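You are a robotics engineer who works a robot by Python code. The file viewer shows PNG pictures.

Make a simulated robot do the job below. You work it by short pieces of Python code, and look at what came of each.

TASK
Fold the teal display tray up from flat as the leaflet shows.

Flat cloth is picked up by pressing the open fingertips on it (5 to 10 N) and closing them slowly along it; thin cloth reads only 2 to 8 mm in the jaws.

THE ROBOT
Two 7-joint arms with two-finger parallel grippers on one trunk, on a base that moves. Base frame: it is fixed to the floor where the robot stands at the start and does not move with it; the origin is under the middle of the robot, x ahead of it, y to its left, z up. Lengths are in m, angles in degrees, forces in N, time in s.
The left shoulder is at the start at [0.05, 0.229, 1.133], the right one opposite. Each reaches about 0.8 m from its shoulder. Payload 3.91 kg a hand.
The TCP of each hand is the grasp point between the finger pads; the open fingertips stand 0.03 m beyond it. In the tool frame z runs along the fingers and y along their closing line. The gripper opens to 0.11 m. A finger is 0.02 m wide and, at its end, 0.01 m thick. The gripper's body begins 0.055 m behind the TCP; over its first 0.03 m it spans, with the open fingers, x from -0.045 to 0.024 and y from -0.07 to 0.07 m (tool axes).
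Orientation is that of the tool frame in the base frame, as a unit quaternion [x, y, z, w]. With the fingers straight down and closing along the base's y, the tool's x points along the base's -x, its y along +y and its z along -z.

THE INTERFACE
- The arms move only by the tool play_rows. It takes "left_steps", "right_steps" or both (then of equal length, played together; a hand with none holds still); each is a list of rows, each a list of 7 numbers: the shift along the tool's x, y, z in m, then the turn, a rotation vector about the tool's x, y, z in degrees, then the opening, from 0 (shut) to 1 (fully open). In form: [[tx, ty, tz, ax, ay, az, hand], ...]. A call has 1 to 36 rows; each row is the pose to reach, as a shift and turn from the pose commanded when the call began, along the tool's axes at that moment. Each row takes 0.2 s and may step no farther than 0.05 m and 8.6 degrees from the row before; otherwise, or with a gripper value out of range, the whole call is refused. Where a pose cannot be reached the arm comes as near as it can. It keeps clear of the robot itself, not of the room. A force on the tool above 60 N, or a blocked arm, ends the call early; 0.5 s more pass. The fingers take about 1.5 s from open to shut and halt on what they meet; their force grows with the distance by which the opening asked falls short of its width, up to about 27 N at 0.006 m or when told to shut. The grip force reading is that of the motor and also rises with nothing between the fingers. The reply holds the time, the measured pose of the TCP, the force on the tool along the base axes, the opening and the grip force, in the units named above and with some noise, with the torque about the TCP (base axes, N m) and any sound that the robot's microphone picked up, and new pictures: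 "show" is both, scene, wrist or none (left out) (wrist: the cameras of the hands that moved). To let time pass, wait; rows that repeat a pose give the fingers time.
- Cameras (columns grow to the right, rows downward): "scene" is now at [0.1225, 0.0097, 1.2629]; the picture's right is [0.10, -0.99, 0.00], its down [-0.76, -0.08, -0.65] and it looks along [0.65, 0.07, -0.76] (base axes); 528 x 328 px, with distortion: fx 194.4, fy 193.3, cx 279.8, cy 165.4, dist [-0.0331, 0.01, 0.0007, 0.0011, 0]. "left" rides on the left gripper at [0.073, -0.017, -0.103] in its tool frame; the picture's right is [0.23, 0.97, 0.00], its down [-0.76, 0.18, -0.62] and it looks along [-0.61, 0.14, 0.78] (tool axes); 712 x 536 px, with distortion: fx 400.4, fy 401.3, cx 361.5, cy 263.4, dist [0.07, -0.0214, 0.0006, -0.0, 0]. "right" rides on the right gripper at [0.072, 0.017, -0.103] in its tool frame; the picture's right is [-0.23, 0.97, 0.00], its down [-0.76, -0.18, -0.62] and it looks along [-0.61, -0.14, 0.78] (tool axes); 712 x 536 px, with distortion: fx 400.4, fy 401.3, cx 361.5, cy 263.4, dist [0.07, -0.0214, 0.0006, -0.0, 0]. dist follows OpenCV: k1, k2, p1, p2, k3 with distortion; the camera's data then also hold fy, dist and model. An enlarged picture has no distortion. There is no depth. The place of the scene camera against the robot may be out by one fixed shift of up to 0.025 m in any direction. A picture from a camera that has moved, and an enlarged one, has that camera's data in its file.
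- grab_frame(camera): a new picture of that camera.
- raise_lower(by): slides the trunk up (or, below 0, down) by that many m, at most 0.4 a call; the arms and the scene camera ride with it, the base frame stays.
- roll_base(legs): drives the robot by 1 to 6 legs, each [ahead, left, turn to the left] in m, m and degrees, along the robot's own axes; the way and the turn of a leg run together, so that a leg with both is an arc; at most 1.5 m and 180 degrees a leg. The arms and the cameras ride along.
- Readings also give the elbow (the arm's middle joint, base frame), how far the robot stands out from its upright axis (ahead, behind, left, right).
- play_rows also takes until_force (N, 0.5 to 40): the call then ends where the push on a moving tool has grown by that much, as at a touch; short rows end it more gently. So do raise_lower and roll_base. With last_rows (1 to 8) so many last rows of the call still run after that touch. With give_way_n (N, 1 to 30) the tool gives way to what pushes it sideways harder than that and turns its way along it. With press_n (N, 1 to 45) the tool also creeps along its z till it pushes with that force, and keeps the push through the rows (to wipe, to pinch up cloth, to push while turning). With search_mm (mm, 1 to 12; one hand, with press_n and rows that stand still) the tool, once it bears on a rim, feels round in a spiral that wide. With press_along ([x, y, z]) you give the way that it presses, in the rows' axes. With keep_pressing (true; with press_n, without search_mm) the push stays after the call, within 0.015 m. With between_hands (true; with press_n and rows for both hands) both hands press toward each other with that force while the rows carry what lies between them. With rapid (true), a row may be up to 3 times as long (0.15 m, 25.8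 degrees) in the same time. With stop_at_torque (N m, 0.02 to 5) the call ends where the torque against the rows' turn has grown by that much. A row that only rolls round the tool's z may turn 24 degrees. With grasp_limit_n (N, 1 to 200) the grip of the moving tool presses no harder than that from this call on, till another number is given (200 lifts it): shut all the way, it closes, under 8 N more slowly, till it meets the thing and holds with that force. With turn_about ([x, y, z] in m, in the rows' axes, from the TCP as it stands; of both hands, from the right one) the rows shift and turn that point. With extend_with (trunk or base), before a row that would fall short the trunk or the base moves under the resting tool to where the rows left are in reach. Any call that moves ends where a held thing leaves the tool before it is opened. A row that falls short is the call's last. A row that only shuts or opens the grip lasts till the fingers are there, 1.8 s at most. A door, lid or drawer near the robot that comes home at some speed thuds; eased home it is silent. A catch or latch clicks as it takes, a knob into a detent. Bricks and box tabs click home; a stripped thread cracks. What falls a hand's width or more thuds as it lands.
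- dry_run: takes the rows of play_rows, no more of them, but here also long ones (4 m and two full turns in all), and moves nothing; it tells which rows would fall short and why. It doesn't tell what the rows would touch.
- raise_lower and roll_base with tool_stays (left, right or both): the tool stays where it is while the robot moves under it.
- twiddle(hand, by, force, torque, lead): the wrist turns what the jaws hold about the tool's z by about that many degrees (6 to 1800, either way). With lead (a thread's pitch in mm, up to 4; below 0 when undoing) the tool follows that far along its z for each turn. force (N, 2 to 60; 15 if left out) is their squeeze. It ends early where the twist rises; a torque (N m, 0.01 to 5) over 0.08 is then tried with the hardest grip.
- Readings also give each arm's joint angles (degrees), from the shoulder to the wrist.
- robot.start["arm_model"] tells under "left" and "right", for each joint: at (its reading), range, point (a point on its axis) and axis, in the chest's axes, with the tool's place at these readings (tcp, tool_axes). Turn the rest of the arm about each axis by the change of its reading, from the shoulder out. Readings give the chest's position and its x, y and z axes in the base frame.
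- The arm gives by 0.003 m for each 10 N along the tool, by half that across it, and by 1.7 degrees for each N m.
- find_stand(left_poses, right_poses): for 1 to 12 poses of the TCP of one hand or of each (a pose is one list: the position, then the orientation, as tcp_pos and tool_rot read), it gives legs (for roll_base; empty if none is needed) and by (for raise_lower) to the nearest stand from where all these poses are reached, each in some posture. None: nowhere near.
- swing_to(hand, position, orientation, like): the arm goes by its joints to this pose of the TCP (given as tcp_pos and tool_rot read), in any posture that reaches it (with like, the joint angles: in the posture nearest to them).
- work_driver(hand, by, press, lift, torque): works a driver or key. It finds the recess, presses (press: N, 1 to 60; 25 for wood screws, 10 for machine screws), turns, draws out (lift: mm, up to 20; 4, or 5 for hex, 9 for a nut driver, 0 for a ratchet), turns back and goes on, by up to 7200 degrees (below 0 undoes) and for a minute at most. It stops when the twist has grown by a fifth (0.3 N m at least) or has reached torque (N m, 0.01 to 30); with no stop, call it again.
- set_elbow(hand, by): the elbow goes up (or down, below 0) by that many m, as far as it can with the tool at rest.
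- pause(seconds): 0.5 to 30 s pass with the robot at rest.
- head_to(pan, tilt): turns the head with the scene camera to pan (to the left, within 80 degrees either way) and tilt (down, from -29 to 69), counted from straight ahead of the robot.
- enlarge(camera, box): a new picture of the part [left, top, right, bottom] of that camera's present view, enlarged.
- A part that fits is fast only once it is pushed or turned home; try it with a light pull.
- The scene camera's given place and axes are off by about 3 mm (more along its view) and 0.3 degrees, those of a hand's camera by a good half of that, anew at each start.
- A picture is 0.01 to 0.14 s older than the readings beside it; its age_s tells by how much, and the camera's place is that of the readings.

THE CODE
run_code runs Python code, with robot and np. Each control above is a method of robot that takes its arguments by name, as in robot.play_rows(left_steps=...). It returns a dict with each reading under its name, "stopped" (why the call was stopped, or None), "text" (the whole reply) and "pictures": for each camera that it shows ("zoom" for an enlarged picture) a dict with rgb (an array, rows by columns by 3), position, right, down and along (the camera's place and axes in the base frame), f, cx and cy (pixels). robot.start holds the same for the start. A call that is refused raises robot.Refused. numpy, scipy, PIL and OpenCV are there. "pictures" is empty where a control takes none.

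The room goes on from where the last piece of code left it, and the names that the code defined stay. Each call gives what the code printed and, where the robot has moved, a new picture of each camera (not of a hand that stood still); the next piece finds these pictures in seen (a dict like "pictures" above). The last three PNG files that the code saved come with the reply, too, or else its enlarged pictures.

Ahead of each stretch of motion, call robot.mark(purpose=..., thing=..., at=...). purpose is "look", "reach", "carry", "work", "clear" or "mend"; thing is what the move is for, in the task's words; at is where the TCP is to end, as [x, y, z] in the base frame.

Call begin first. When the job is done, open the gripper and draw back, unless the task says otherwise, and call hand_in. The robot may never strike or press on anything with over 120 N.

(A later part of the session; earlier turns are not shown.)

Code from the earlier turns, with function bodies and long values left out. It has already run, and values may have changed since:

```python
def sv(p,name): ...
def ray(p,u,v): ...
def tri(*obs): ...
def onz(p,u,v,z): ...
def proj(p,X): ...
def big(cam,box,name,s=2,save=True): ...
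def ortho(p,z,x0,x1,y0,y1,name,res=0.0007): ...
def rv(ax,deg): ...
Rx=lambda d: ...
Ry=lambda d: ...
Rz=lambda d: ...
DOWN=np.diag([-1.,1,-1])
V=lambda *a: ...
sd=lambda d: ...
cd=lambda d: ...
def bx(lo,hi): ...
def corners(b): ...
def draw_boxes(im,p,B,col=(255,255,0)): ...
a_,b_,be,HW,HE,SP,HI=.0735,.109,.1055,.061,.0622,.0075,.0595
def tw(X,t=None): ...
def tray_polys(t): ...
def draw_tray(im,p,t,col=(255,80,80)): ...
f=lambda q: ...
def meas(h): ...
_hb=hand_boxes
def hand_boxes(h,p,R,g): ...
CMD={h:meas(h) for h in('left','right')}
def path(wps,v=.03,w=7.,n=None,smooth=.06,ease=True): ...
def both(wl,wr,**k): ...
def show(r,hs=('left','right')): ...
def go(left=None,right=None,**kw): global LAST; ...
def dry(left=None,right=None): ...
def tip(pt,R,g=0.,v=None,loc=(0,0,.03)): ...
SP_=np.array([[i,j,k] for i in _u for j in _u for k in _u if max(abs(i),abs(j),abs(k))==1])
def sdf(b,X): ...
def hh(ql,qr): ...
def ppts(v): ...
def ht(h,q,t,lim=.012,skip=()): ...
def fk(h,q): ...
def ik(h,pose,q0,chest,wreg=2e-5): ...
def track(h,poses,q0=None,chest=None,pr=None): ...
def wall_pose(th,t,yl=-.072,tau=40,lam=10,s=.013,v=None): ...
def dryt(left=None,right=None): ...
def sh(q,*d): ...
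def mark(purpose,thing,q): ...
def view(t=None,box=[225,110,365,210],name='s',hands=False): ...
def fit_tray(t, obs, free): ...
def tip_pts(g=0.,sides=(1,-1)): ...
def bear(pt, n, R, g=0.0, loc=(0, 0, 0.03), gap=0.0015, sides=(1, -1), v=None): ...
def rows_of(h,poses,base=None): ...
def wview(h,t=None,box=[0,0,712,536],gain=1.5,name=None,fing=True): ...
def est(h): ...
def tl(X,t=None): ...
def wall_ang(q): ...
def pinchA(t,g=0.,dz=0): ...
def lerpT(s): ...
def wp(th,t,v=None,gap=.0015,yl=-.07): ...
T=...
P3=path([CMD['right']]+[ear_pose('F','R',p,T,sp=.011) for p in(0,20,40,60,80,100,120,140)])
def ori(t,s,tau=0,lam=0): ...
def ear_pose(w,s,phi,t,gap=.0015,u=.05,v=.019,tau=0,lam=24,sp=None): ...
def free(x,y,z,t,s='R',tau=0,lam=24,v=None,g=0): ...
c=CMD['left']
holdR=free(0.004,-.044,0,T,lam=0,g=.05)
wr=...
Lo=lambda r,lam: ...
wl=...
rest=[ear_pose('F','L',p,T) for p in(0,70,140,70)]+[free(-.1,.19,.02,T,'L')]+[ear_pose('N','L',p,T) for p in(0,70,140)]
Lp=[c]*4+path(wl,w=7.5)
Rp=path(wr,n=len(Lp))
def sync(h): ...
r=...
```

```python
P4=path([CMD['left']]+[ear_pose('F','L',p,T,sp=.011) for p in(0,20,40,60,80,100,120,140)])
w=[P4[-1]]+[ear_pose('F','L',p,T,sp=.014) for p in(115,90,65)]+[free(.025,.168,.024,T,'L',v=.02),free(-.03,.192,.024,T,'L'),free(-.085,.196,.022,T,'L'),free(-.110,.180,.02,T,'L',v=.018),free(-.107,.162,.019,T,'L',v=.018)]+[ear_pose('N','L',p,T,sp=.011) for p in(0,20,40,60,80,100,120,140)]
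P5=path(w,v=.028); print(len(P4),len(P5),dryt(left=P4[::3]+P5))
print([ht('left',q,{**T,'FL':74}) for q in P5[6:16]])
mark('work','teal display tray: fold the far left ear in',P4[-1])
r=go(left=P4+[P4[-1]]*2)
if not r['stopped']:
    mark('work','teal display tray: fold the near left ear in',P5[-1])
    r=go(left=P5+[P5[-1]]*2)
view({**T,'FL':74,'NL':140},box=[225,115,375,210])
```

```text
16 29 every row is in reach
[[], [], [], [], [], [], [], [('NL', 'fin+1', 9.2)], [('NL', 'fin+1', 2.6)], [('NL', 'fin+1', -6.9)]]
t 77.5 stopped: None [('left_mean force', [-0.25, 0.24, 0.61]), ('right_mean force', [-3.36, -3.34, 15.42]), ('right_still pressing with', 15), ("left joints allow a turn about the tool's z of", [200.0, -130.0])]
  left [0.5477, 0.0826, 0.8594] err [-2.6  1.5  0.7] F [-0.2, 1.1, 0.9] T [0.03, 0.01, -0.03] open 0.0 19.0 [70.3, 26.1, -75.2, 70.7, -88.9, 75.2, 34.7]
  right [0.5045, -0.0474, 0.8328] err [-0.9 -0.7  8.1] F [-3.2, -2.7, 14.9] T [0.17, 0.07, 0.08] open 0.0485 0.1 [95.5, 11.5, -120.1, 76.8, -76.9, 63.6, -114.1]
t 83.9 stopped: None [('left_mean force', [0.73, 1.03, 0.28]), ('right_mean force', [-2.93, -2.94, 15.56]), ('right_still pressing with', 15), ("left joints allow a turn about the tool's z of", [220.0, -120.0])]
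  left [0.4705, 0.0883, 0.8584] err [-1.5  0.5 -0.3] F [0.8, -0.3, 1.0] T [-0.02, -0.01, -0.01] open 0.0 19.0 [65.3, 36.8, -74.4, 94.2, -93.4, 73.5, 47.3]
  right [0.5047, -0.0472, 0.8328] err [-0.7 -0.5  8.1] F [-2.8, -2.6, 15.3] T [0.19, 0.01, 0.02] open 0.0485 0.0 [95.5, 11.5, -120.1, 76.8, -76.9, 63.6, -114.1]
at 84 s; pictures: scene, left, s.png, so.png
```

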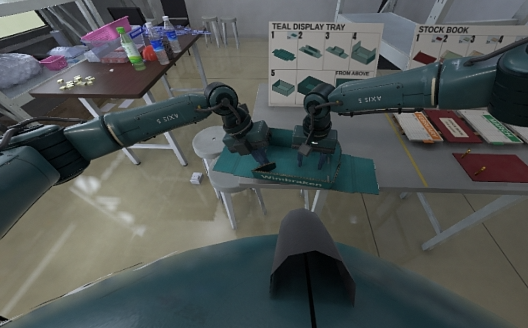

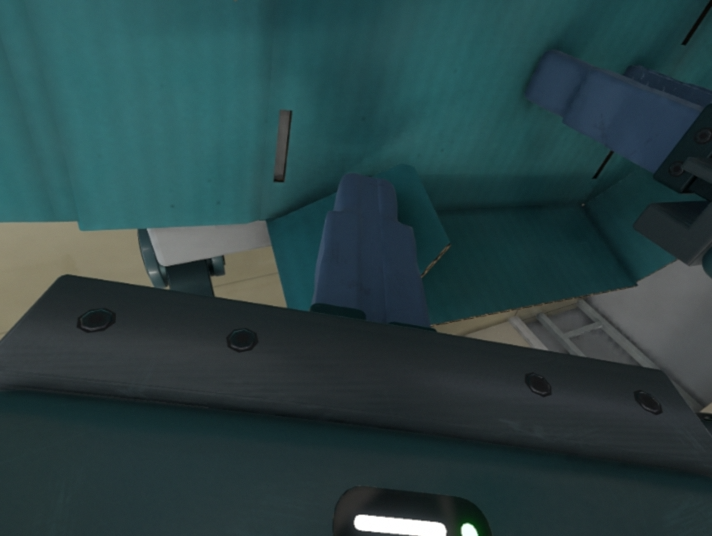

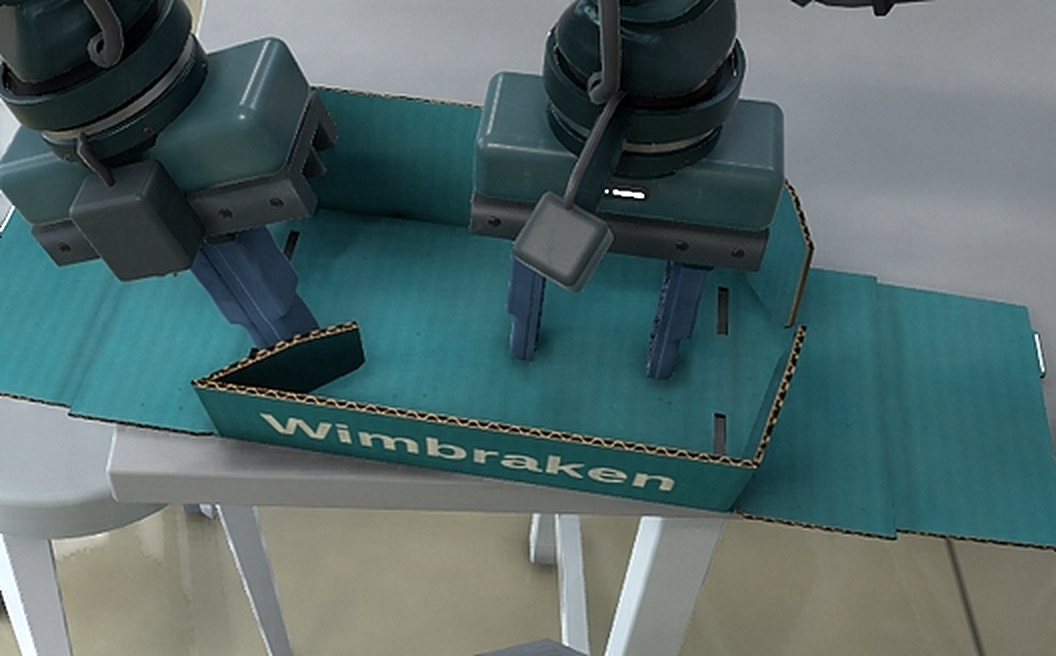

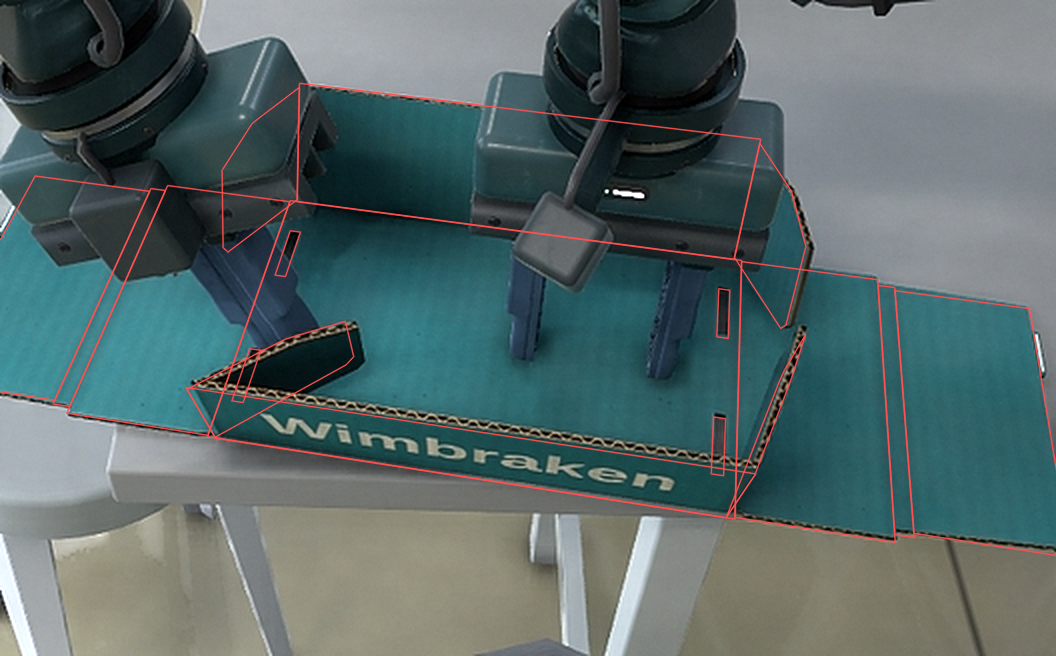

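```python
T['FL']=74; T['NL']=75; T['N']=73
def finger_pts(g=0.):
    P=[tip_pts(g)]
    for z in np.arange(.024,-.055,-.002): P.append([[x,s*(g/2+y),z] for x in(-.01,.01) for s in(1,-1) for y in(0,.01 if z>.007 else .014)])
    return np.concatenate(P)
def end_pose(s,al,t,tau=38,lam=15,xt=-.054,rho=.058,gap=.0015,v=None):
    sy=1 if s=='L' else -1; R=ori(t,s,tau,lam); Rl=Rz(t['yaw']).T@R
    e=V(0,sy*cd(al),sd(al)); n=V(0,-sy*sd(al),cd(al)); o=V(0,sy*b_,-.0013)
    P=(finger_pts()-V(0,0,.03))@Rl.T; P=P[P[:,0]+xt>-.0727]; d=P@n; k=np.exp((d-d.max())/.002); pc=(P*k[:,None]).sum(0)/k.sum()
    return tip(tw(o+V(xt,0,0)+e*(rho-pc@e)-n*(d.max()+gap),t),R,0,v)
TC=onz('s',113,458,.80); print('table corner',TC,tl(TC),onz('s',700,503,.80))
TB=(V(.421,.152,.785)+Rz(4.4)@V(.4,-.6,0),Rz(4.4),V(.4,.6,.015))
def tb(h,q): return round(min(float(sdf(TB,b[0]+(SP_*b[2])@b[1].T).min()) for b in hand_boxes(h,*q[:3]).values()),4)
AL=(-5,10,25,45,65,80,92)
eL=lambda al,v=None:end_pose('L',al,T,rho=np.interp(al,[10,50,90],[.068,.055,.048]),lam=20,v=v)
for al in AL: q=eL(al); print(al,tl(q[0]+q[1][:,2]*.03),tb('left',q),hh(q,CMD['right'])[0],ht('left',q,{**T,'L':max(al,0)},.008))
pre=eL(-6)
w=[CMD['left']]+[ear_pose('N','L',p,T,sp=.014) for p in(115,90,65)]+[free(-.05,.165,.028,T,'L',tau=10,v=.02),free(-.092,.178,.022,T,'L',tau=26,lam=22,v=.02),sh(pre,-.028,.004,.024),pre+(.018,)]
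P6=path(w); P7=path([pre]+[eL(al) for al in AL[1:]],v=.009)
for q in P6: print(tb('left',q),ht('left',q,T))
print(len(P6),len(P7),dryt(left=P6+P7))
```

```text
table corner [0.4268 0.1502 0.8   ] [-0.0896  0.1452 -0.003 ] [ 0.4294 -0.0917  0.8   ]
-5 [-0.054   0.1566 -0.049 ] -0.0015 0.1357 [('L', 'fin+1', 5.4)]
10 [-0.054   0.1716 -0.0312] 0.0079 0.1451 [('L', 'fin+1', 2.8), ('L1', 'fin+1', 4.2), ('L2', 'fin+1', 6.4)]
25 [-0.054   0.1671 -0.0152] 0.0035 0.1408 [('L', 'fin+1', 2.9), ('L1', 'fin+1', 4.1), ('L2', 'fin+1', 7.2)]
45 [-0.054   0.1521  0.0007] -0.0018 0.1287 [('L', 'fin+1', 2.0), ('L1', 'fin+1', 4.8)]
65 [-0.054   0.1357  0.0139] 0.0081 0.1118 [('L', 'fin+1', 2.0), ('L1', 'fin+1', 4.4)]
80 [-0.054   0.1254  0.0274] 0.0215 0.0993 [('NL', 'tip+1', 1.2), ('L', 'tip+1', 1.0), ('L1', 'fin+1', 3.4), ('L2', 'fin+1', 6.5)]
92 [-0.054   0.1164  0.0381] 0.0322 0.0896 [('NL', 'tip+1', -5.0), ('L', 'tip+1', -0.4), ('L1', 'fin+1', 4.3), ('L2', 'fin+1', 6.1)]
0.0277 [('NL', 'fin-1', 5.8)]
0.0281 [('NL', 'fin-1', -1.3)]
0.0277 [('NL', 'fin-1', -6.7)]
0.0262 [('NL', 'fin+1', -6.8)]
0.0231 [('NL', 'tip+1', -0.5)]
0.022 []
0.0291 []
0.0335 []
0.0348 []
0.0339 []
0.0145 [('L', 'tip-1', 9.3), ('L1', 'tip-1', 10.1), ('L2', 'tip-1', 11.9)]
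-0.0017 []
-0.0038 []
-0.002 [('L', 'fin+1', 10.8)]
-0.0017 [('L', 'fin+1', 6.2), ('L1', 'fin+1', 9.1), ('L2', 'fin-1', 10.7)]
15 15 every row is in reach
at 84 s; pictures: scene
```

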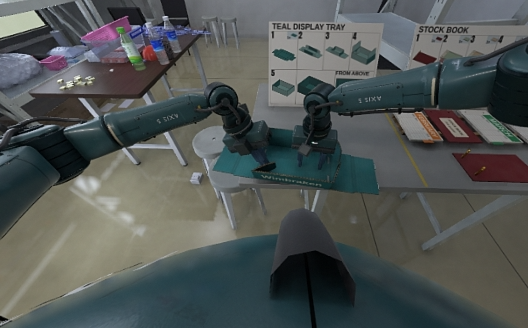

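```python
def eL(al,v=None,s='L',t=None):
    return end_pose(s,al,t or T,tau=np.interp(al,[40,90],[41,30]),rho=np.interp(al,[10,45,90],[.064,.057,.048]),lam=np.interp(al,[15,70],[0,20]),xt=np.interp(al,[35,85],[-.069,-.06]),v=v)
AL=(-5,10,25,35,45,55,65,80,92)
for al in AL: q=eL(al); print(al,tl(q[0]+q[1][:,2]*.03),tb('left',q),hh(q,CMD['right'])[0],ht('left',q,{**T,'L':max(al,0)},.008))
pre=eL(-6)
w=[CMD['left']]+[ear_pose('N','L',p,T,sp=.014) for p in(115,90,65)]+[free(-.05,.162,.028,T,'L',tau=10,lam=20,v=.02),free(-.092,.173,.020,T,'L',tau=28,lam=10,v=.02),sh(pre,-.024,.002,.016),pre+(.018,)]
P6=path(w); P7=path([pre]+[eL(al) for al in AL[1:]],v=.009)
for q in P6: print(tb('left',q),ht('left',q,T))
print(len(P6),len(P7),dryt(left=P6+P7))
```

```text
-5 [-0.069   0.1703 -0.0277] 0.0067 0.126 [('L', 'tip+1', 5.4)]
10 [-0.069   0.1768 -0.0113] 0.0146 0.1285 [('L', 'tip+1', 1.3), ('L1', 'tip+1', 4.5), ('L2', 'tip-1', 6.8)]
25 [-0.069   0.1732  0.0037] 0.0134 0.1281 [('L', 'tip+1', 1.6), ('L1', 'tip+1', 4.8)]
35 [-0.069   0.1667  0.0123] 0.0121 0.1252 [('L', 'tip+1', 2.0), ('L1', 'tip+1', 5.4)]
45 [-0.0672  0.1581  0.0179] 0.0156 0.1201 [('L', 'tip+1', 1.8), ('L1', 'tip+1', 5.4)]
55 [-0.0654  0.1483  0.0214] 0.0175 0.1146 [('L', 'fin+1', 0.6), ('L1', 'fin+1', 5.3)]
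65 [-0.0636  0.1397  0.0203] 0.015 0.1115 [('L', 'fin+1', 2.1), ('L1', 'fin+1', 6.6)]
80 [-0.0609  0.1253  0.0258] 0.0205 0.0988 [('NL', 'tip+1', 3.2), ('L', 'tip+1', 1.3), ('L1', 'fin+1', 3.5)]
92 [-0.06    0.1162  0.034 ] 0.029 0.0892 [('NL', 'tip+1', -4.4), ('L', 'tip+1', -0.6), ('L1', 'fin+1', 4.1), ('L2', 'fin+1', 7.0)]
0.0277 [('NL', 'fin-1', 5.8)]
0.0281 [('NL', 'fin-1', -1.4)]
0.0276 [('NL', 'fin-1', -6.4)]
0.026 [('NL', 'fin+1', -6.2)]
0.0228 [('NL', 'tip+1', 0.3)]
0.0224 []
0.0302 []
0.0311 []
0.0294 []
0.0271 []
0.0201 []
0.0126 []
0.0105 []
0.0071 [('L', 'tip+1', 10.5)]
0.0061 [('L', 'tip+1', 6.2), ('L1', 'tip-1', 8.9), ('L2', 'tip-1', 10.5)]
15 13 left hand would fall short: row 13, 14, 15, 16 (row 13: joint 5 at its end (1 is at the shoulder); short by 0.006 m and 2.0 degrees; another posture of the arm reaches the last pose; with extend_with the robot looks for a place from which the rows are in reach)
at 84 s; pictures: scene
```

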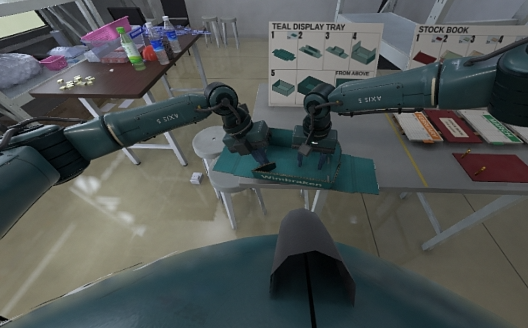

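```python
def eL(al,v=None,s='L',t=None,t0=38,l0=0):
    return end_pose(s,al,t or T,tau=np.interp(al,[40,90],[t0,28]),rho=np.interp(al,[10,45,90],[.064,.057,.048]),lam=np.interp(al,[15,70],[l0,20]),xt=np.interp(al,[35,85],[-.069,-.06]),v=v)
def mkP(t0,l0):
    pre=eL(-6,t0=t0,l0=l0)
    w=[CMD['left']]+[ear_pose('N','L',p,T,sp=.014) for p in(115,90,65)]+[free(-.05,.162,.028,T,'L',tau=10,lam=18,v=.02),free(-.092,.173,.020,T,'L',tau=26,lam=6+l0*.6,v=.02),sh(pre,-.024,.002,.016),pre+(.018,)]
    return path(w),path([pre]+[eL(al,t0=t0,l0=l0) for al in AL[1:]],v=.009)
for t0 in(34,38,41):
    for l0 in(-8,0,6):
        P6,P7=mkP(t0,l0); print(t0,l0,min(tb('left',q) for q in P6+P7),dryt(left=P6+P7)[:60],'|',dryt(right=path([CMD['right'],sh(CMD['right'],0,0,.1),eL(-6,s='R',t0=t0,l0=l0)])+[eL(al,s='R',t0=t0,l0=l0) for al in AL])[:90])
```

```text
34 -8 0.0032 every row is in reach | every row is in reach
34 0 0.0056 every row is in reach | every row is in reach
34 6 0.0052 every row is in reach | every row is in reach
38 -8 0.0059 every row is in reach | every row is in reach
38 0 0.0059 every row is in reach | every row is in reach
38 6 0.0066 every row is in reach | every row is in reach
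41 -8 0.0058 every row is in reach | every row is in reach
41 0 0.0061 left hand would fall short: row 13, 14, 15, 16 (row 13: join | every row is in reach
41 6 0.0058 left hand would fall short: row 13, 14 (row 13: joint 5 at i | right hand would fall short: row 12, 13 (row 12: joint 5 at its end (1 is at the shoulder)
at 84 s; pictures: scene
```

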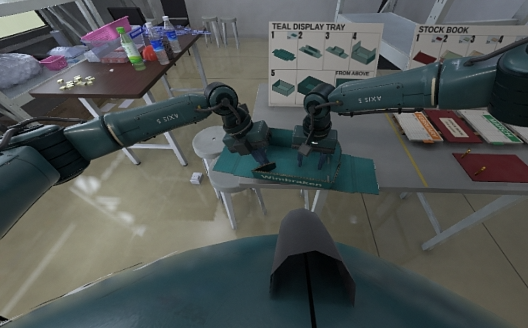

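```python
P6,P7=mkP(38,0)
mark('reach','teal display tray: left end wall',P6[-1])
r=go(left=P6)
if not r['stopped'] and np.linalg.norm(r['left_contact_force'])<2.5 and np.linalg.norm(meas('left')[0]-CMD['left'][0])<.005:
    sync('left')
    mark('work','teal display tray: fold the left end wall up',P7[-1])
    r=go(left=P7+[P7[-1]]*3)
view({**T,'L':90,'NL':90,'FL':90},box=[225,110,365,205])
```

```text
t 87.5 stopped: None [('right_still pressing with', 15), ("left joints allow a turn about the tool's z of", [290.0, -110.0])]
  left [0.4315, 0.1775, 0.7953] err [ 0.4  3.  -0.8] F [-0.3, 0.8, -0.5] T [-0.04, 0.02, -0.01] open 0.0 19.2 [51.5, 52.2, -86.3, 122.5, -162.1, 68.9, 77.9]
  right [0.5047, -0.0472, 0.8328] err [-0.7 -0.5  8.1] F [-2.1, -2.2, 15.1] T [0.19, 0.07, 0.06] open 0.0485 0.1 [95.6, 11.5, -120.1, 76.8, -76.9, 63.6, -114.1]
t 90.8 stopped: None [('left_mean force', [-0.27, 3.73, -3.5]), ('right_mean force', [0.38, -2.97, 15.24]), ('right_still pressing with', 15), ("left joints allow a turn about the tool's z of", [280.0, -170.0])]
  left [0.4403, 0.1293, 0.8622] err [-1.3 -1.1 -0.9] F [-0.8, 3.4, -4.4] T [0.15, 0.05, 0.02] open 0.0 18.5 [62.8, 54.1, -81.5, 121.2, -126.7, 56.3, 62.1]
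  right [0.5063, -0.0497, 0.8309] err [ 0.9 -3.   6.2] F [1.3, -3.8, 14.3] T [0.17, 0.0, -0.05] open 0.0485 0.0 [95.5, 11.5, -120.2, 76.7, -77.1, 63.5, -113.9]
at 91 s; pictures: scene, left, s.png, so.png
```

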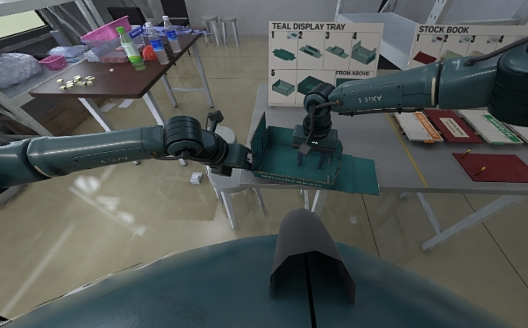

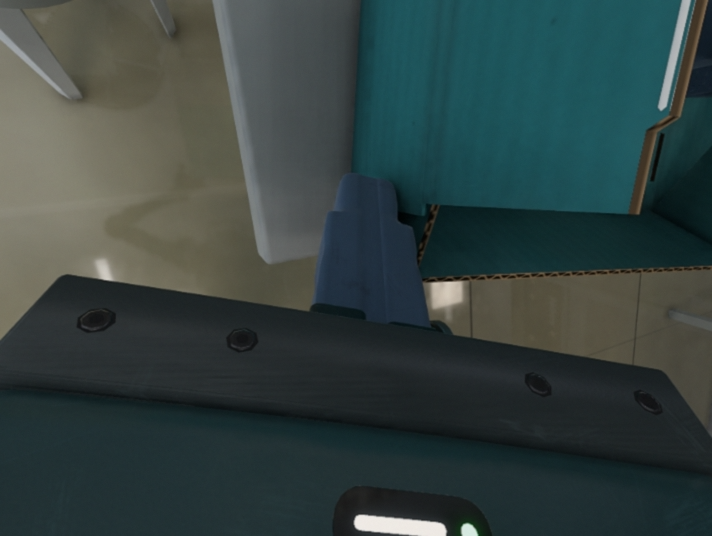

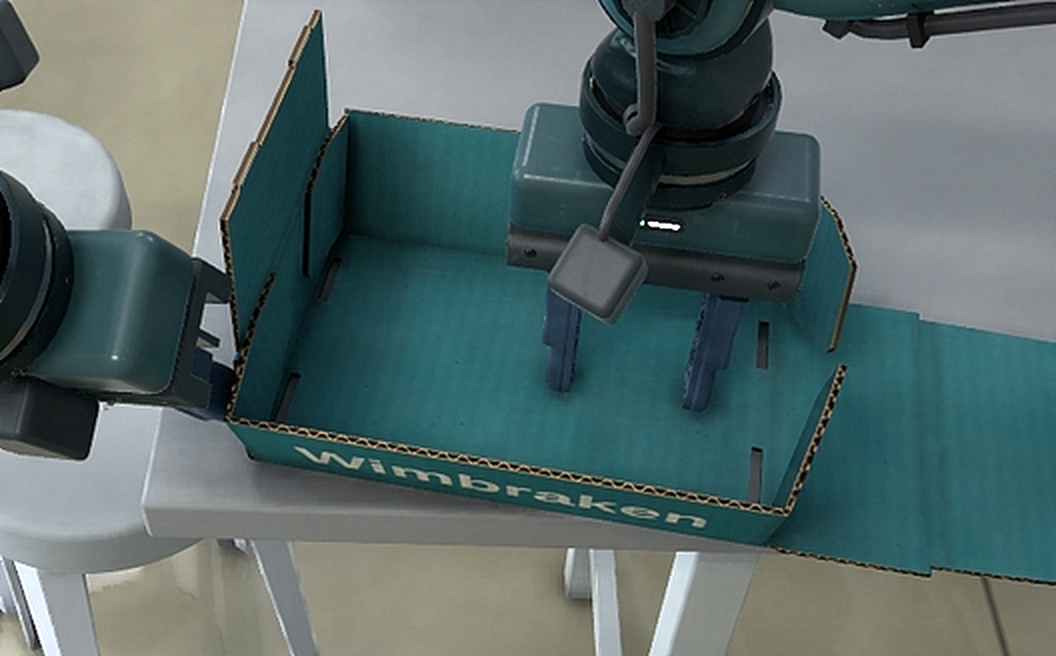

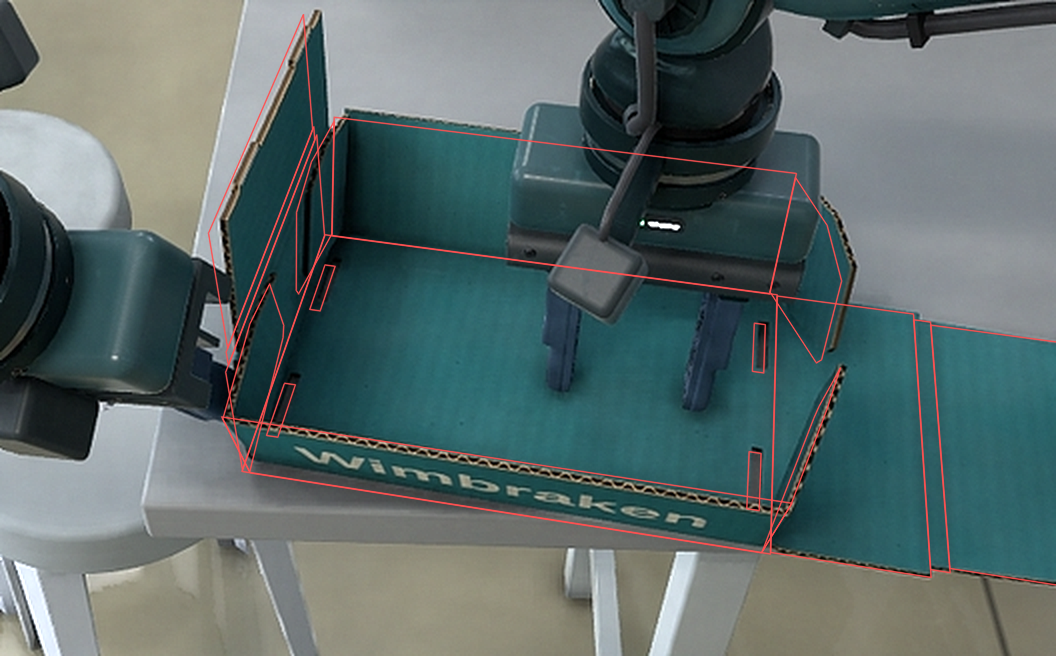

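```python
Tn=fit_tray({**T,'L':90,'NL':90,'FL':90},[('s','slotR1','c',763,345),('s','R',3,931,573),('s','R',2,919,313),('s','N',2,228,417),('s','N',3,790,513),('s','F',2,346,110),('s','L2',3,224,221),('s','L2',2,318,11),('s','NL',3,272,275),('s','NR',3,843,367),('s','FR',3,855,268),('s','floor',3,252,459)],['x','y','yaw','N','F','L','NL','NR','FR'])
view(Tn,box=[242,105,292,185],name='e')
wview('left',Tn);
```

```text
{'x': np.float64(0.5078), 'y': np.float64(-0.0046), 'yaw': np.float64(-5.8008), 'N': np.float64(67.9091), 'F': np.float64(70.2061), 'L': np.float64(91.045), 'NL': np.float64(89.7091), 'NR': np.float64(76.2443), 'FR': np.float64(71.7402)} res [ 1.9 -1.3  2.1  1.   1.2 -0.8 -3.7  1.   2.2 -1.4 -0.1 -2.3 -1.3  1.5
  1.8 -3.7 -0.1  0.7  0.5 -1.3 -0.   0.5 -4.1  1.1]
at 91 s; pictures: e.png, eo.png, lw.png
```

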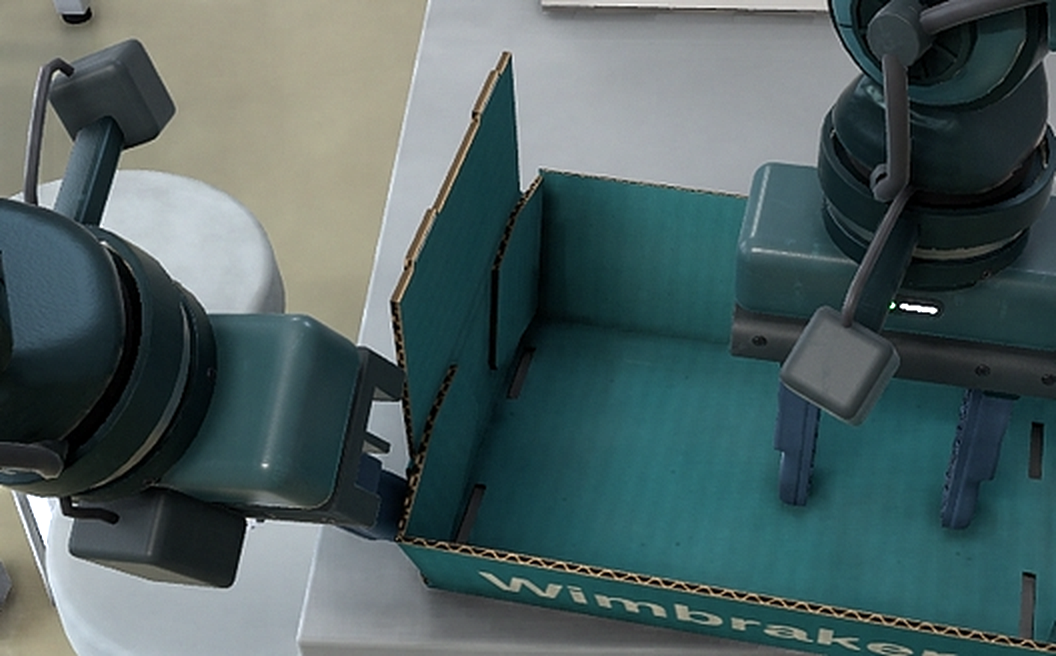

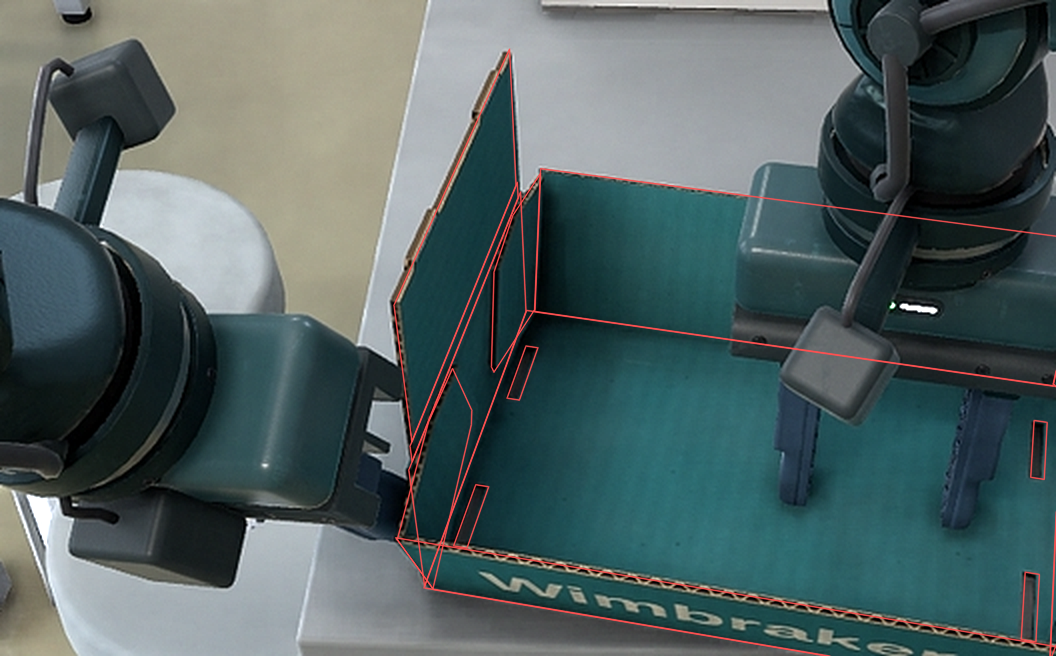

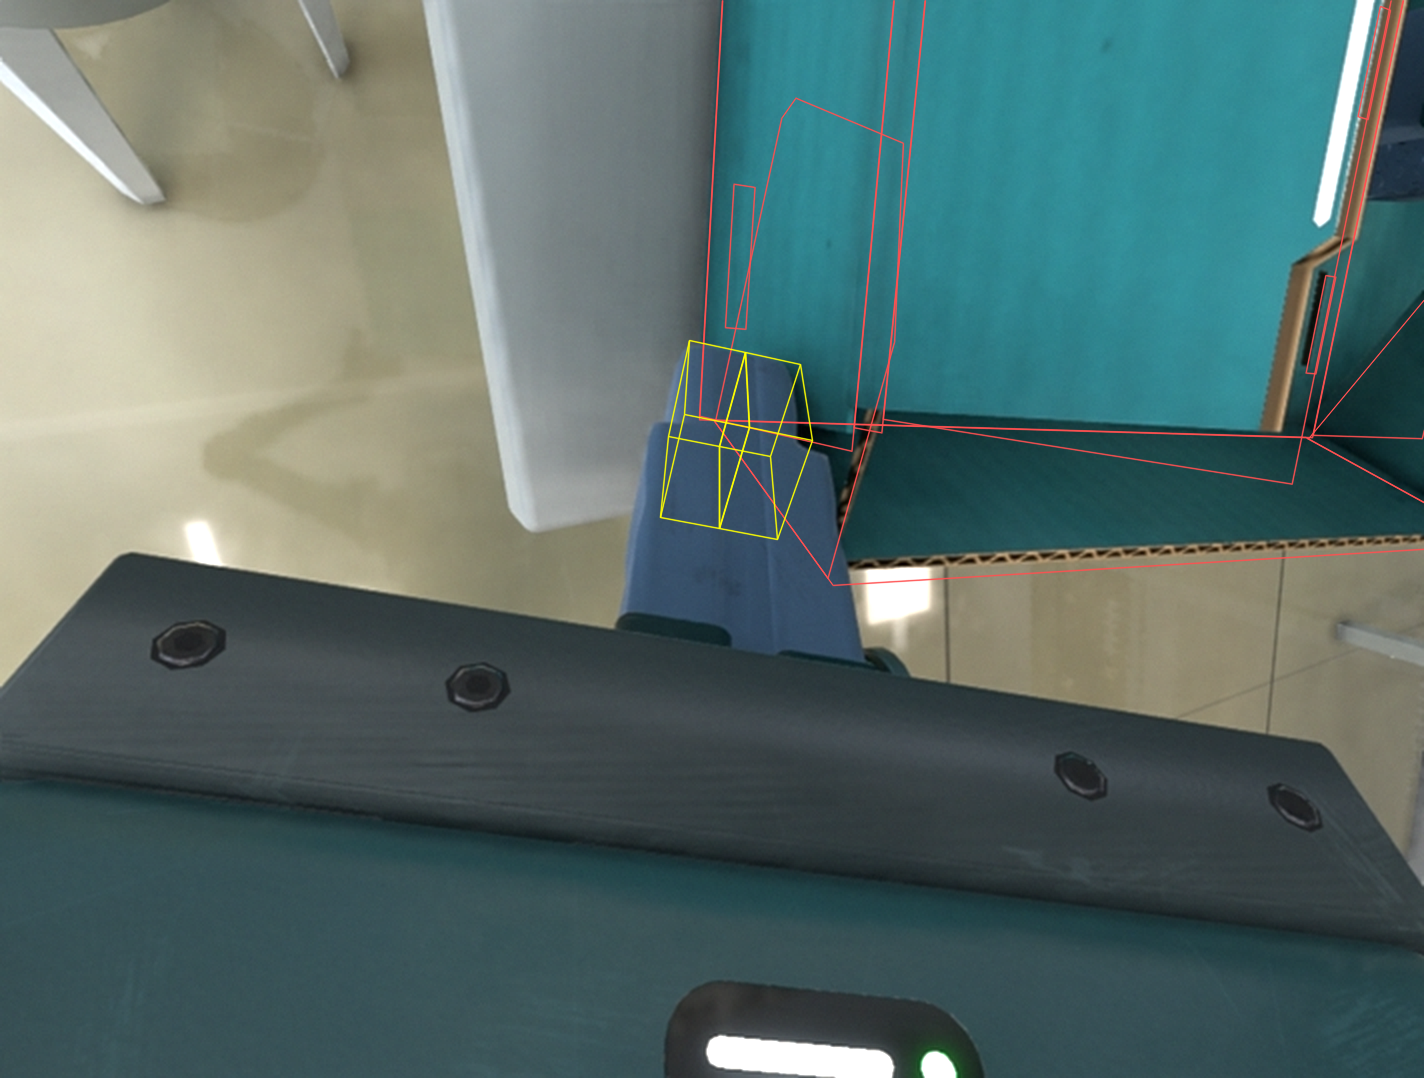

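```python
T={**Tn,'L':30,'NL':76,'FL':74}
CMD['right']=(est('right'),)+CMD['right'][1:]; c=CMD['right']; m=meas('right')
holdL=free(.006,.05,0,T,'L',lam=0,g=.042)
wl=[CMD['left'],eL(70,.012),sh(eL(50),-.004,0,0)+(.012,),sh(eL(36),-.018,0,.004)+(.012,),free(-.104,.165,.05,T,'L',tau=30,lam=8,v=.025),free(-.075,.125,.098,T,'L',tau=16,lam=6,g=.015),free(-.006,.06,.085,T,'L',tau=2,lam=1,g=.042),free(.006,.05,.045,T,'L',lam=0,g=.042),sh(holdL,0,0,.004)+(.02,)]
eR=lambda al,v=None:eL(al,v,s='R')
pre=eR(-7)
wr=[c,(m[0]+V(0,0,.03),c[1],.05,.02),free(-.008,-.06,.088,T,tau=4,lam=0,g=.025),free(-.06,-.135,.10,T,tau=20,lam=0),free(-.104,-.172,.05,T,tau=33,lam=0),sh(pre,-.026,0,.018),sh(pre,-.002,0,0)+(.018,)]
Rp=[c]*5+path(wr,v=.034); Lp=path(wl,n=len(Rp)); print(len(Rp),len(path(wl)))
for a,b in zip(Lp,Rp): print(hh(a,b)[0],tb('left',a),tb('right',b),ht('left',a,T),ht('right',b,T))
print([tb('right',eR(al)) for al in AL]); print(dryt(Lp+[holdL]*9,Rp+[eR(al) for al in AL]))
```

```text
20 18
0.0947 0.0257 -0.0062 [('N', 'tip+1', 11.1), ('NL', 'tip+1', -0.8), ('L', 'tip-1', 9.4)] [('floor', 'tip-1', -3.0)]
0.1011 0.0183 -0.0062 [('NL', 'tip+1', 4.7), ('L', 'tip-1', 1.9)] [('floor', 'tip-1', -3.0)]
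0.1092 0.014 -0.0062 [('L', 'tip-1', -3.3), ('L1', 'fin-1', 8.7)] [('floor', 'tip-1', -3.0)]
0.1142 0.0136 -0.0062 [('L', 'tip-1', -5.0), ('L1', 'tip-1', 3.6), ('L2', 'fin-1', 6.0)] [('floor', 'tip-1', -3.0)]
0.1187 0.0152 -0.0062 [('L', 'tip+1', -4.3), ('L1', 'tip-1', 0.6), ('L2', 'tip-1', 4.9)] [('floor', 'tip-1', -3.0)]
0.1245 0.0151 0.0002 [('L', 'tip+1', 1.8), ('L1', 'tip-1', 8.5)] [('floor', 'tip-1', -2.8)]
0.1311 0.0188 0.0158 [('L', 'tip+1', 11.2)] []
0.1324 0.0428 0.0393 [] []
0.1329 0.0634 0.0755 [] []
0.1118 0.0834 0.092 [] []
0.0995 0.0959 0.0963 [] []
0.1093 0.0961 0.0989 [] []
0.1104 0.0946 0.101 [] []
0.1095 0.0919 0.0946 [] []
0.1195 0.0879 0.0815 [] []
0.1234 0.0706 0.0602 [] []
0.1249 0.0447 0.0423 [] []
0.1205 0.0258 0.0345 [] []
0.1119 0.0127 0.0228 [('floor', 'tip+1', 9.7)] [('N', 'body', 5.1), ('NR', 'body', 7.0)]
0.1068 0.007 0.0158 [('floor', 'tip+1', 4.0)] [('N', 'body', -0.2), ('NR', 'body', 1.7), ('R', 'fin-1', 8.2), ('R1', 'fin-1', 11.1)]
[0.014, 0.0151, 0.0189, 0.0256, 0.0263, 0.0239, 0.0228, 0.025, 0.0335]
every row is in reach
at 91 s; pictures: scene
```

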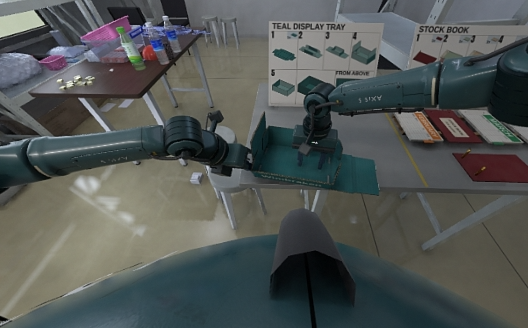

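```python
def hand_boxes(h,p,R,g):
    B=_hb(h,p,R,g); c,M,e=B['cam']; B['cam']=(c,M,V(.017,.017,.014))
    for k,(c,M,e) in (('body',bx((-.025,-.061,-.102),(.024,.061,-.055))),('bump',bx((-.046,-.021,-.105),(-.02,.021,-.057)))): B[k]=(p+R@c,R@M,e)
    return B
chk=[ht('right',q,T,.008,skip=['R','R1','R2','floor']) for q in Rp[6:]+[eR(al) for al in AL[:5]]]; print(chk)
if not any(chk):
    mark('reach','teal display tray: its floor and right end wall',Rp[-1])
    r=go(Lp,Rp)
    if not r['stopped']:
        sync('right')
        mark('work','teal display tray: hold its floor down',holdL)
        r=go(left=[CMD['left']]*4,press_n=20,keep_pressing=True)
    view(T,box=[235,115,385,210])
```

```text
[[], [], [], [], [], [], [], [], [], [], [], [], [], [], [('N', 'body', 7.2), ('NR', 'body', 7.3)], [], [], [], []]
at 91 s; pictures: none, as the robot has not moved
```

```python
mark('reach','teal display tray: its floor and right end wall',Rp[-1])
r=go(Lp,Rp)
if not r['stopped']:
    sync('right')
    mark('work','teal display tray: hold its floor down',holdL)
    r=go(left=[CMD['left']]*4,press_n=20,keep_pressing=True)
view(T,box=[235,115,385,210])
```

```text
t 95.8 stopped: None [("left joints allow a turn about the tool's z of", [220.0, -120.0]), ("right joints allow a turn about the tool's z of", [250.0, -130.0])]
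  left [0.5167, 0.043, 0.8391] err [-2.1 -1.5  2.1] F [0.5, 0.2, 0.1] T [0.02, -0.01, 0.0] open 0.0408 0.0 [72.9, 14.2, -83.1, 72.8, -106.5, 87.7, 52.1]
  right [0.4003, -0.1637, 0.7993] err [-1.4  0.3  4.4] F [0.4, -0.9, 0.3] T [-0.02, 0.01, -0.02] open 0.0001 20.4 [89.5, 35.5, -132.0, 126.9, -156.3, 74.2, -58.3]
t 96.9 stopped: None [('left_mean force', [-2.28, 2.27, 10.73]), ('left_still pressing with', 20), ('right_mean force', [0.33, 0.06, 0.16]), ("left joints allow a turn about the tool's z of", [220.0, -140.0])]
  left [0.5179, 0.0426, 0.8335] err [-0.2  0.8 10.8] F [-1.0, 4.0, 21.6] T [0.12, 0.09, 0.03] open 0.0409 0.0 [72.4, 14.1, -83.3, 72.3, -107.1, 86.9, 51.8]
  right [0.3981, -0.163, 0.7992] err [-2.2  0.7 -0.1] F [0.6, 0.5, -0.4] T [0.01, -0.02, 0.01] open 0.0001 20.4 [89.4, 35.5, -132.1, 126.8, -156.4, 74.2, -58.3]
at 97 s; pictures: scene, right, left, s.png, so.png
```

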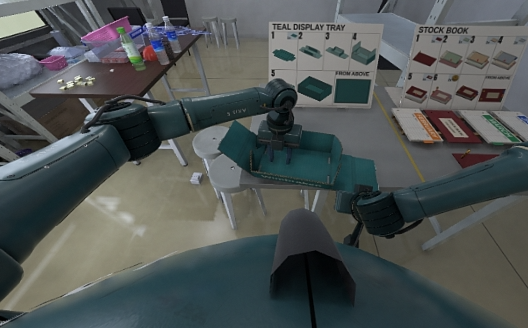

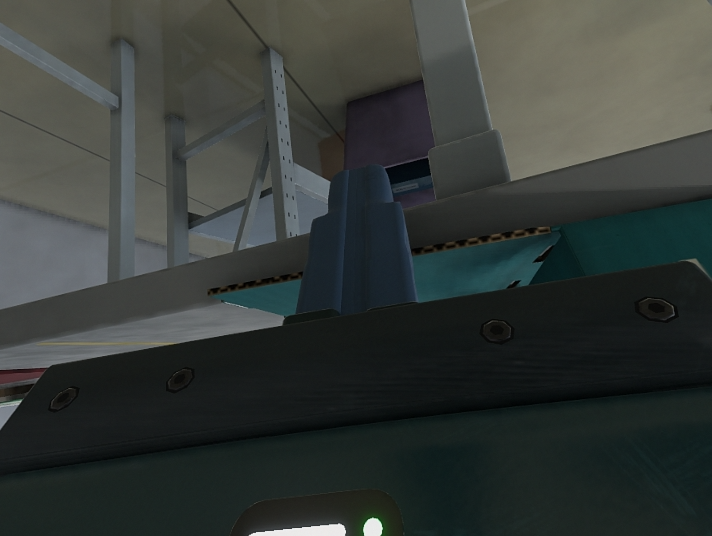

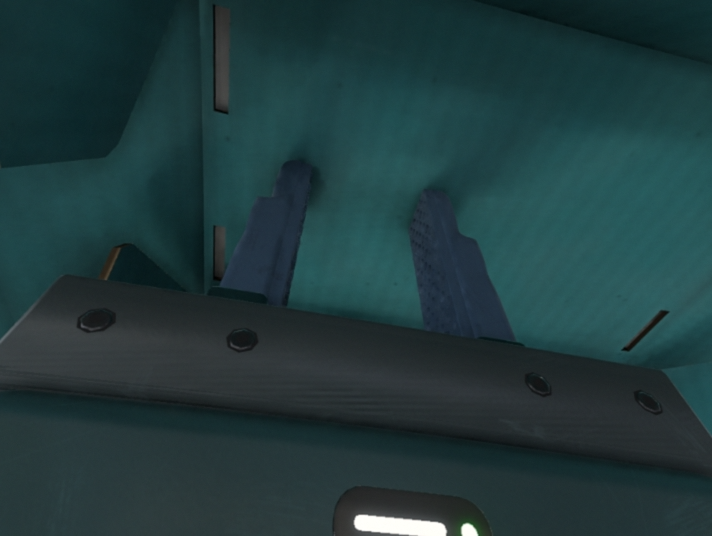

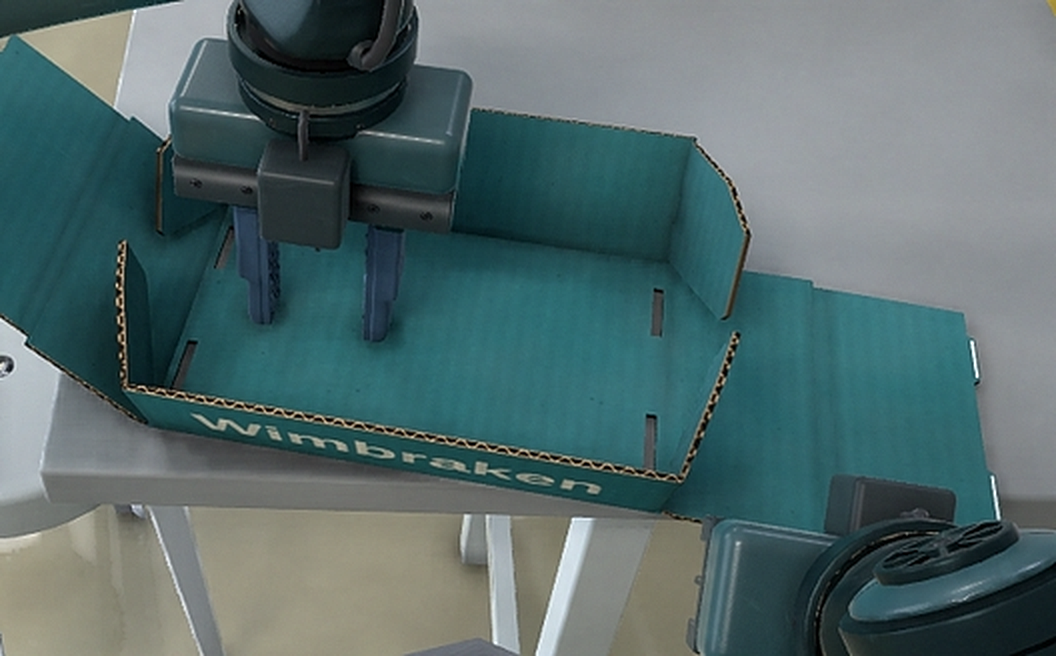

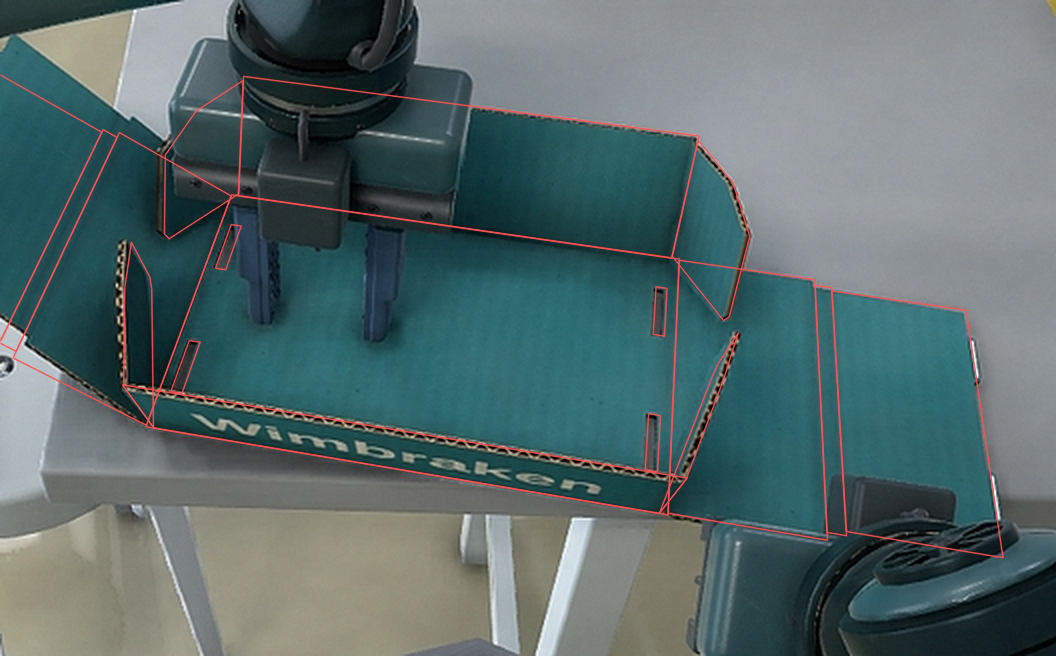

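```python
T=fit_tray(T,[('s','slotR1','c',657,312),('s','R2',2,963,314),('s','R',2,812,281),('s','N',2,122,386),('s','N',3,683,481),('s','F',3,695,139),('s','L2',2,14,36),('s','L',3,26,344),('s','NL',3,123,241),('s','NR',3,737,333),('s','FR',3,748,232),('s','floor',3,148,424),('s','floor',0,666,513)],['x','y','yaw','N','F','L','NL','NR','FR'])
def roll(s,al,be_,r,x,lam,g=None,tau=0,out=.002,v=None,t=None):
    t=t or T; sy=1 if s=='L' else -1; E=lambda a:V(0,sy*cd(a),sd(a))
    pt=V(x,sy*b_,-.0013)+HE*E(al)+SP*E(al+be_/2)+r*E(al+be_); R=ori(t,s,tau,lam); n=Rz(t['yaw'])@E(al+be_+90)
    mk=lambda g:bear(tw(pt,t),n,R,g,loc=(0,g/2+.003,.03),sides=(1,),v=v)
    if g is None:
        q=mk(.03); si=b_-sy*tl(q[0]+R@V(0,.015,.03),t)[1]; g=(si+out)/cd(lam)
    return mk(g)
def rollA(s): return [roll(s,90,28,.028,-.014,20,.018,tau=6,v=.012),roll(s,91,55,.033,0,20,.036,v=.009),roll(s,91,75,.035,0,20,.046,v=.007),roll(s,91,95,.036,0,20,.046,v=.007)]
def rollB(s): return [roll(s,90,115,.037,0,20,out=.003,v=.007),roll(s,90,135,.038,0,16,v=.006),roll(s,90,152,.040,0,8,v=.005),roll(s,90,166,.042,0,0,v=.004)]
wR=[CMD['right']]+[eR(al,.009) for al in(10,25,35,45,55,65)]+[end_pose('R',78,T,tau=28,lam=20,xt=-.058,rho=.058,v=.009),roll('R',86,8,.006,-.04,20,0,tau=16,v=.012)]+rollA('R')
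P8=path(wR); print(len(P8),dryt(right=P8+rollB('R')))
for q,(al,b) in zip(wR[-5:]+rollB('R'),((86,8),(90,28),(90,55),(90,75),(90,95),(90,115),(90,135),(90,152),(90,166))):
    print(b,tl(q[0]),round(q[2],4),hh(CMD['left'],q)[0],ht('right',q,{**T,'R':al,'R1':b/2,'R2':b/2,'NR':90,'FR':90}),ht('left',meas('left'),{**T,'R':al,'R1':b/2,'R2':b/2},.02,skip=['floor']))
```

```text
{'x': np.float64(0.5077), 'y': np.float64(-0.0042), 'yaw': np.float64(-5.97), 'N': np.float64(67.1055), 'F': np.float64(69.0238), 'L': np.float64(41.7195), 'NL': np.float64(73.8533), 'NR': np.float64(76.3217), 'FR': np.float64(72.1563)} res [ 2.1 -0.8  2.5 -2.9  2.  -0.8 -2.  -0.2  1.6 -0.5  3.2 -3.7 -3.3 -3.5
 -1.6 -1.   0.1  1.2 -0.3  0.8 -0.   0.8 -3.7  1.6 -0.   2.1]
25 every row is in reach
8 [-0.0475 -0.1316  0.1007] 0 0.0985 [('NR', 'tip+1', 9.3), ('R', 'tip+1', 11.0), ('R1', 'tip+1', 4.1), ('R2', 'tip+1', -0.7)] []
28 [-0.0165 -0.119   0.1187] 0.018 0.0767 [('R2', 'tip+1', -1.2)] []
55 [ 0.     -0.1077  0.108 ] 0.036 0.057 [('R1', 'tip-1', 10.0), ('R2', 'tip+1', -2.0)] []
75 [-0.     -0.1043  0.0958] 0.046 0.0489 [('R', 'tip-1', 6.7), ('R1', 'tip-1', 7.1), ('R2', 'tip+1', -1.0)] []
95 [ 0.     -0.1009  0.0837] 0.046 0.0462 [('FR', 'tip-1', 11.6), ('R', 'tip-1', 3.5), ('R1', 'tip-1', 8.1), ('R2', 'tip+1', -0.3)] []
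115 [-0.     -0.1016  0.0719] 0.0441 0.051 [('NR', 'tip-1', 8.6), ('FR', 'tip-1', 8.3), ('R', 'tip-1', 3.2), ('R1', 'fin-1', 11.7), ('R2', 'tip+1', 0.2)] []
135 [-0.     -0.1014  0.0625] 0.0371 0.045 [('NR', 'tip-1', 6.9), ('FR', 'tip-1', 6.1), ('R', 'tip-1', 2.0), ('R1', 'fin-1', 11.2), ('R2', 'tip+1', 1.2)] []
152 [-0.     -0.1008  0.0566] 0.029 0.0339 [('NR', 'tip-1', 7.3), ('FR', 'tip-1', 6.6), ('R', 'tip-1', 2.0), ('R1', 'fin-1', 7.2), ('R2', 'tip+1', 1.2)] []
166 [-0.     -0.1006  0.0521] 0.0208 0.0254 [('NR', 'tip-1', 6.6), ('FR', 'tip-1', 6.1), ('R', 'fin-1', 2.0), ('R1', 'fin-1', 2.0), ('R2', 'tip+1', 1.2)] []
at 97 s; pictures: scene
```

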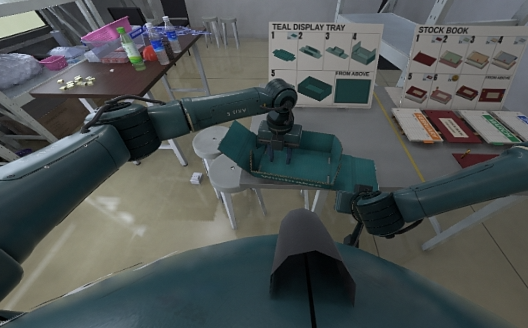

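```python
P8=path(wR[:-2])
mark('work','teal display tray: fold the right end wall up',P8[-1])
r=go(right=P8+[P8[-1]])
TT={**T,'R':90,'R1':27,'R2':27,'NR':90,'FR':90}
view(TT,box=[265,115,375,200]); wview('right',TT);
```

```text
t 101.7 stopped: None [('left_still pressing with', 20), ("right joints allow a turn about the tool's z of", [310.0, -50.0])]
  left [0.5198, 0.0418, 0.8321] err [1.7 0.  9.4] F [3.0, 1.1, 19.1] T [0.04, 0.03, 0.08] open 0.0409 0.0 [72.5, 14.0, -83.3, 72.2, -107.3, 86.7, 52.0]
  right [0.4955, -0.1094, 0.9118] err [-1.   1.9  0.8] F [-3.4, -1.1, 2.2] T [0.08, 0.08, 0.13] open 0.0365 0.0 [99.7, 36.3, -111.4, 93.4, -70.9, 57.5, -124.3]
at 102 s; pictures: scene, right, s.png, so.png, rw.png
```

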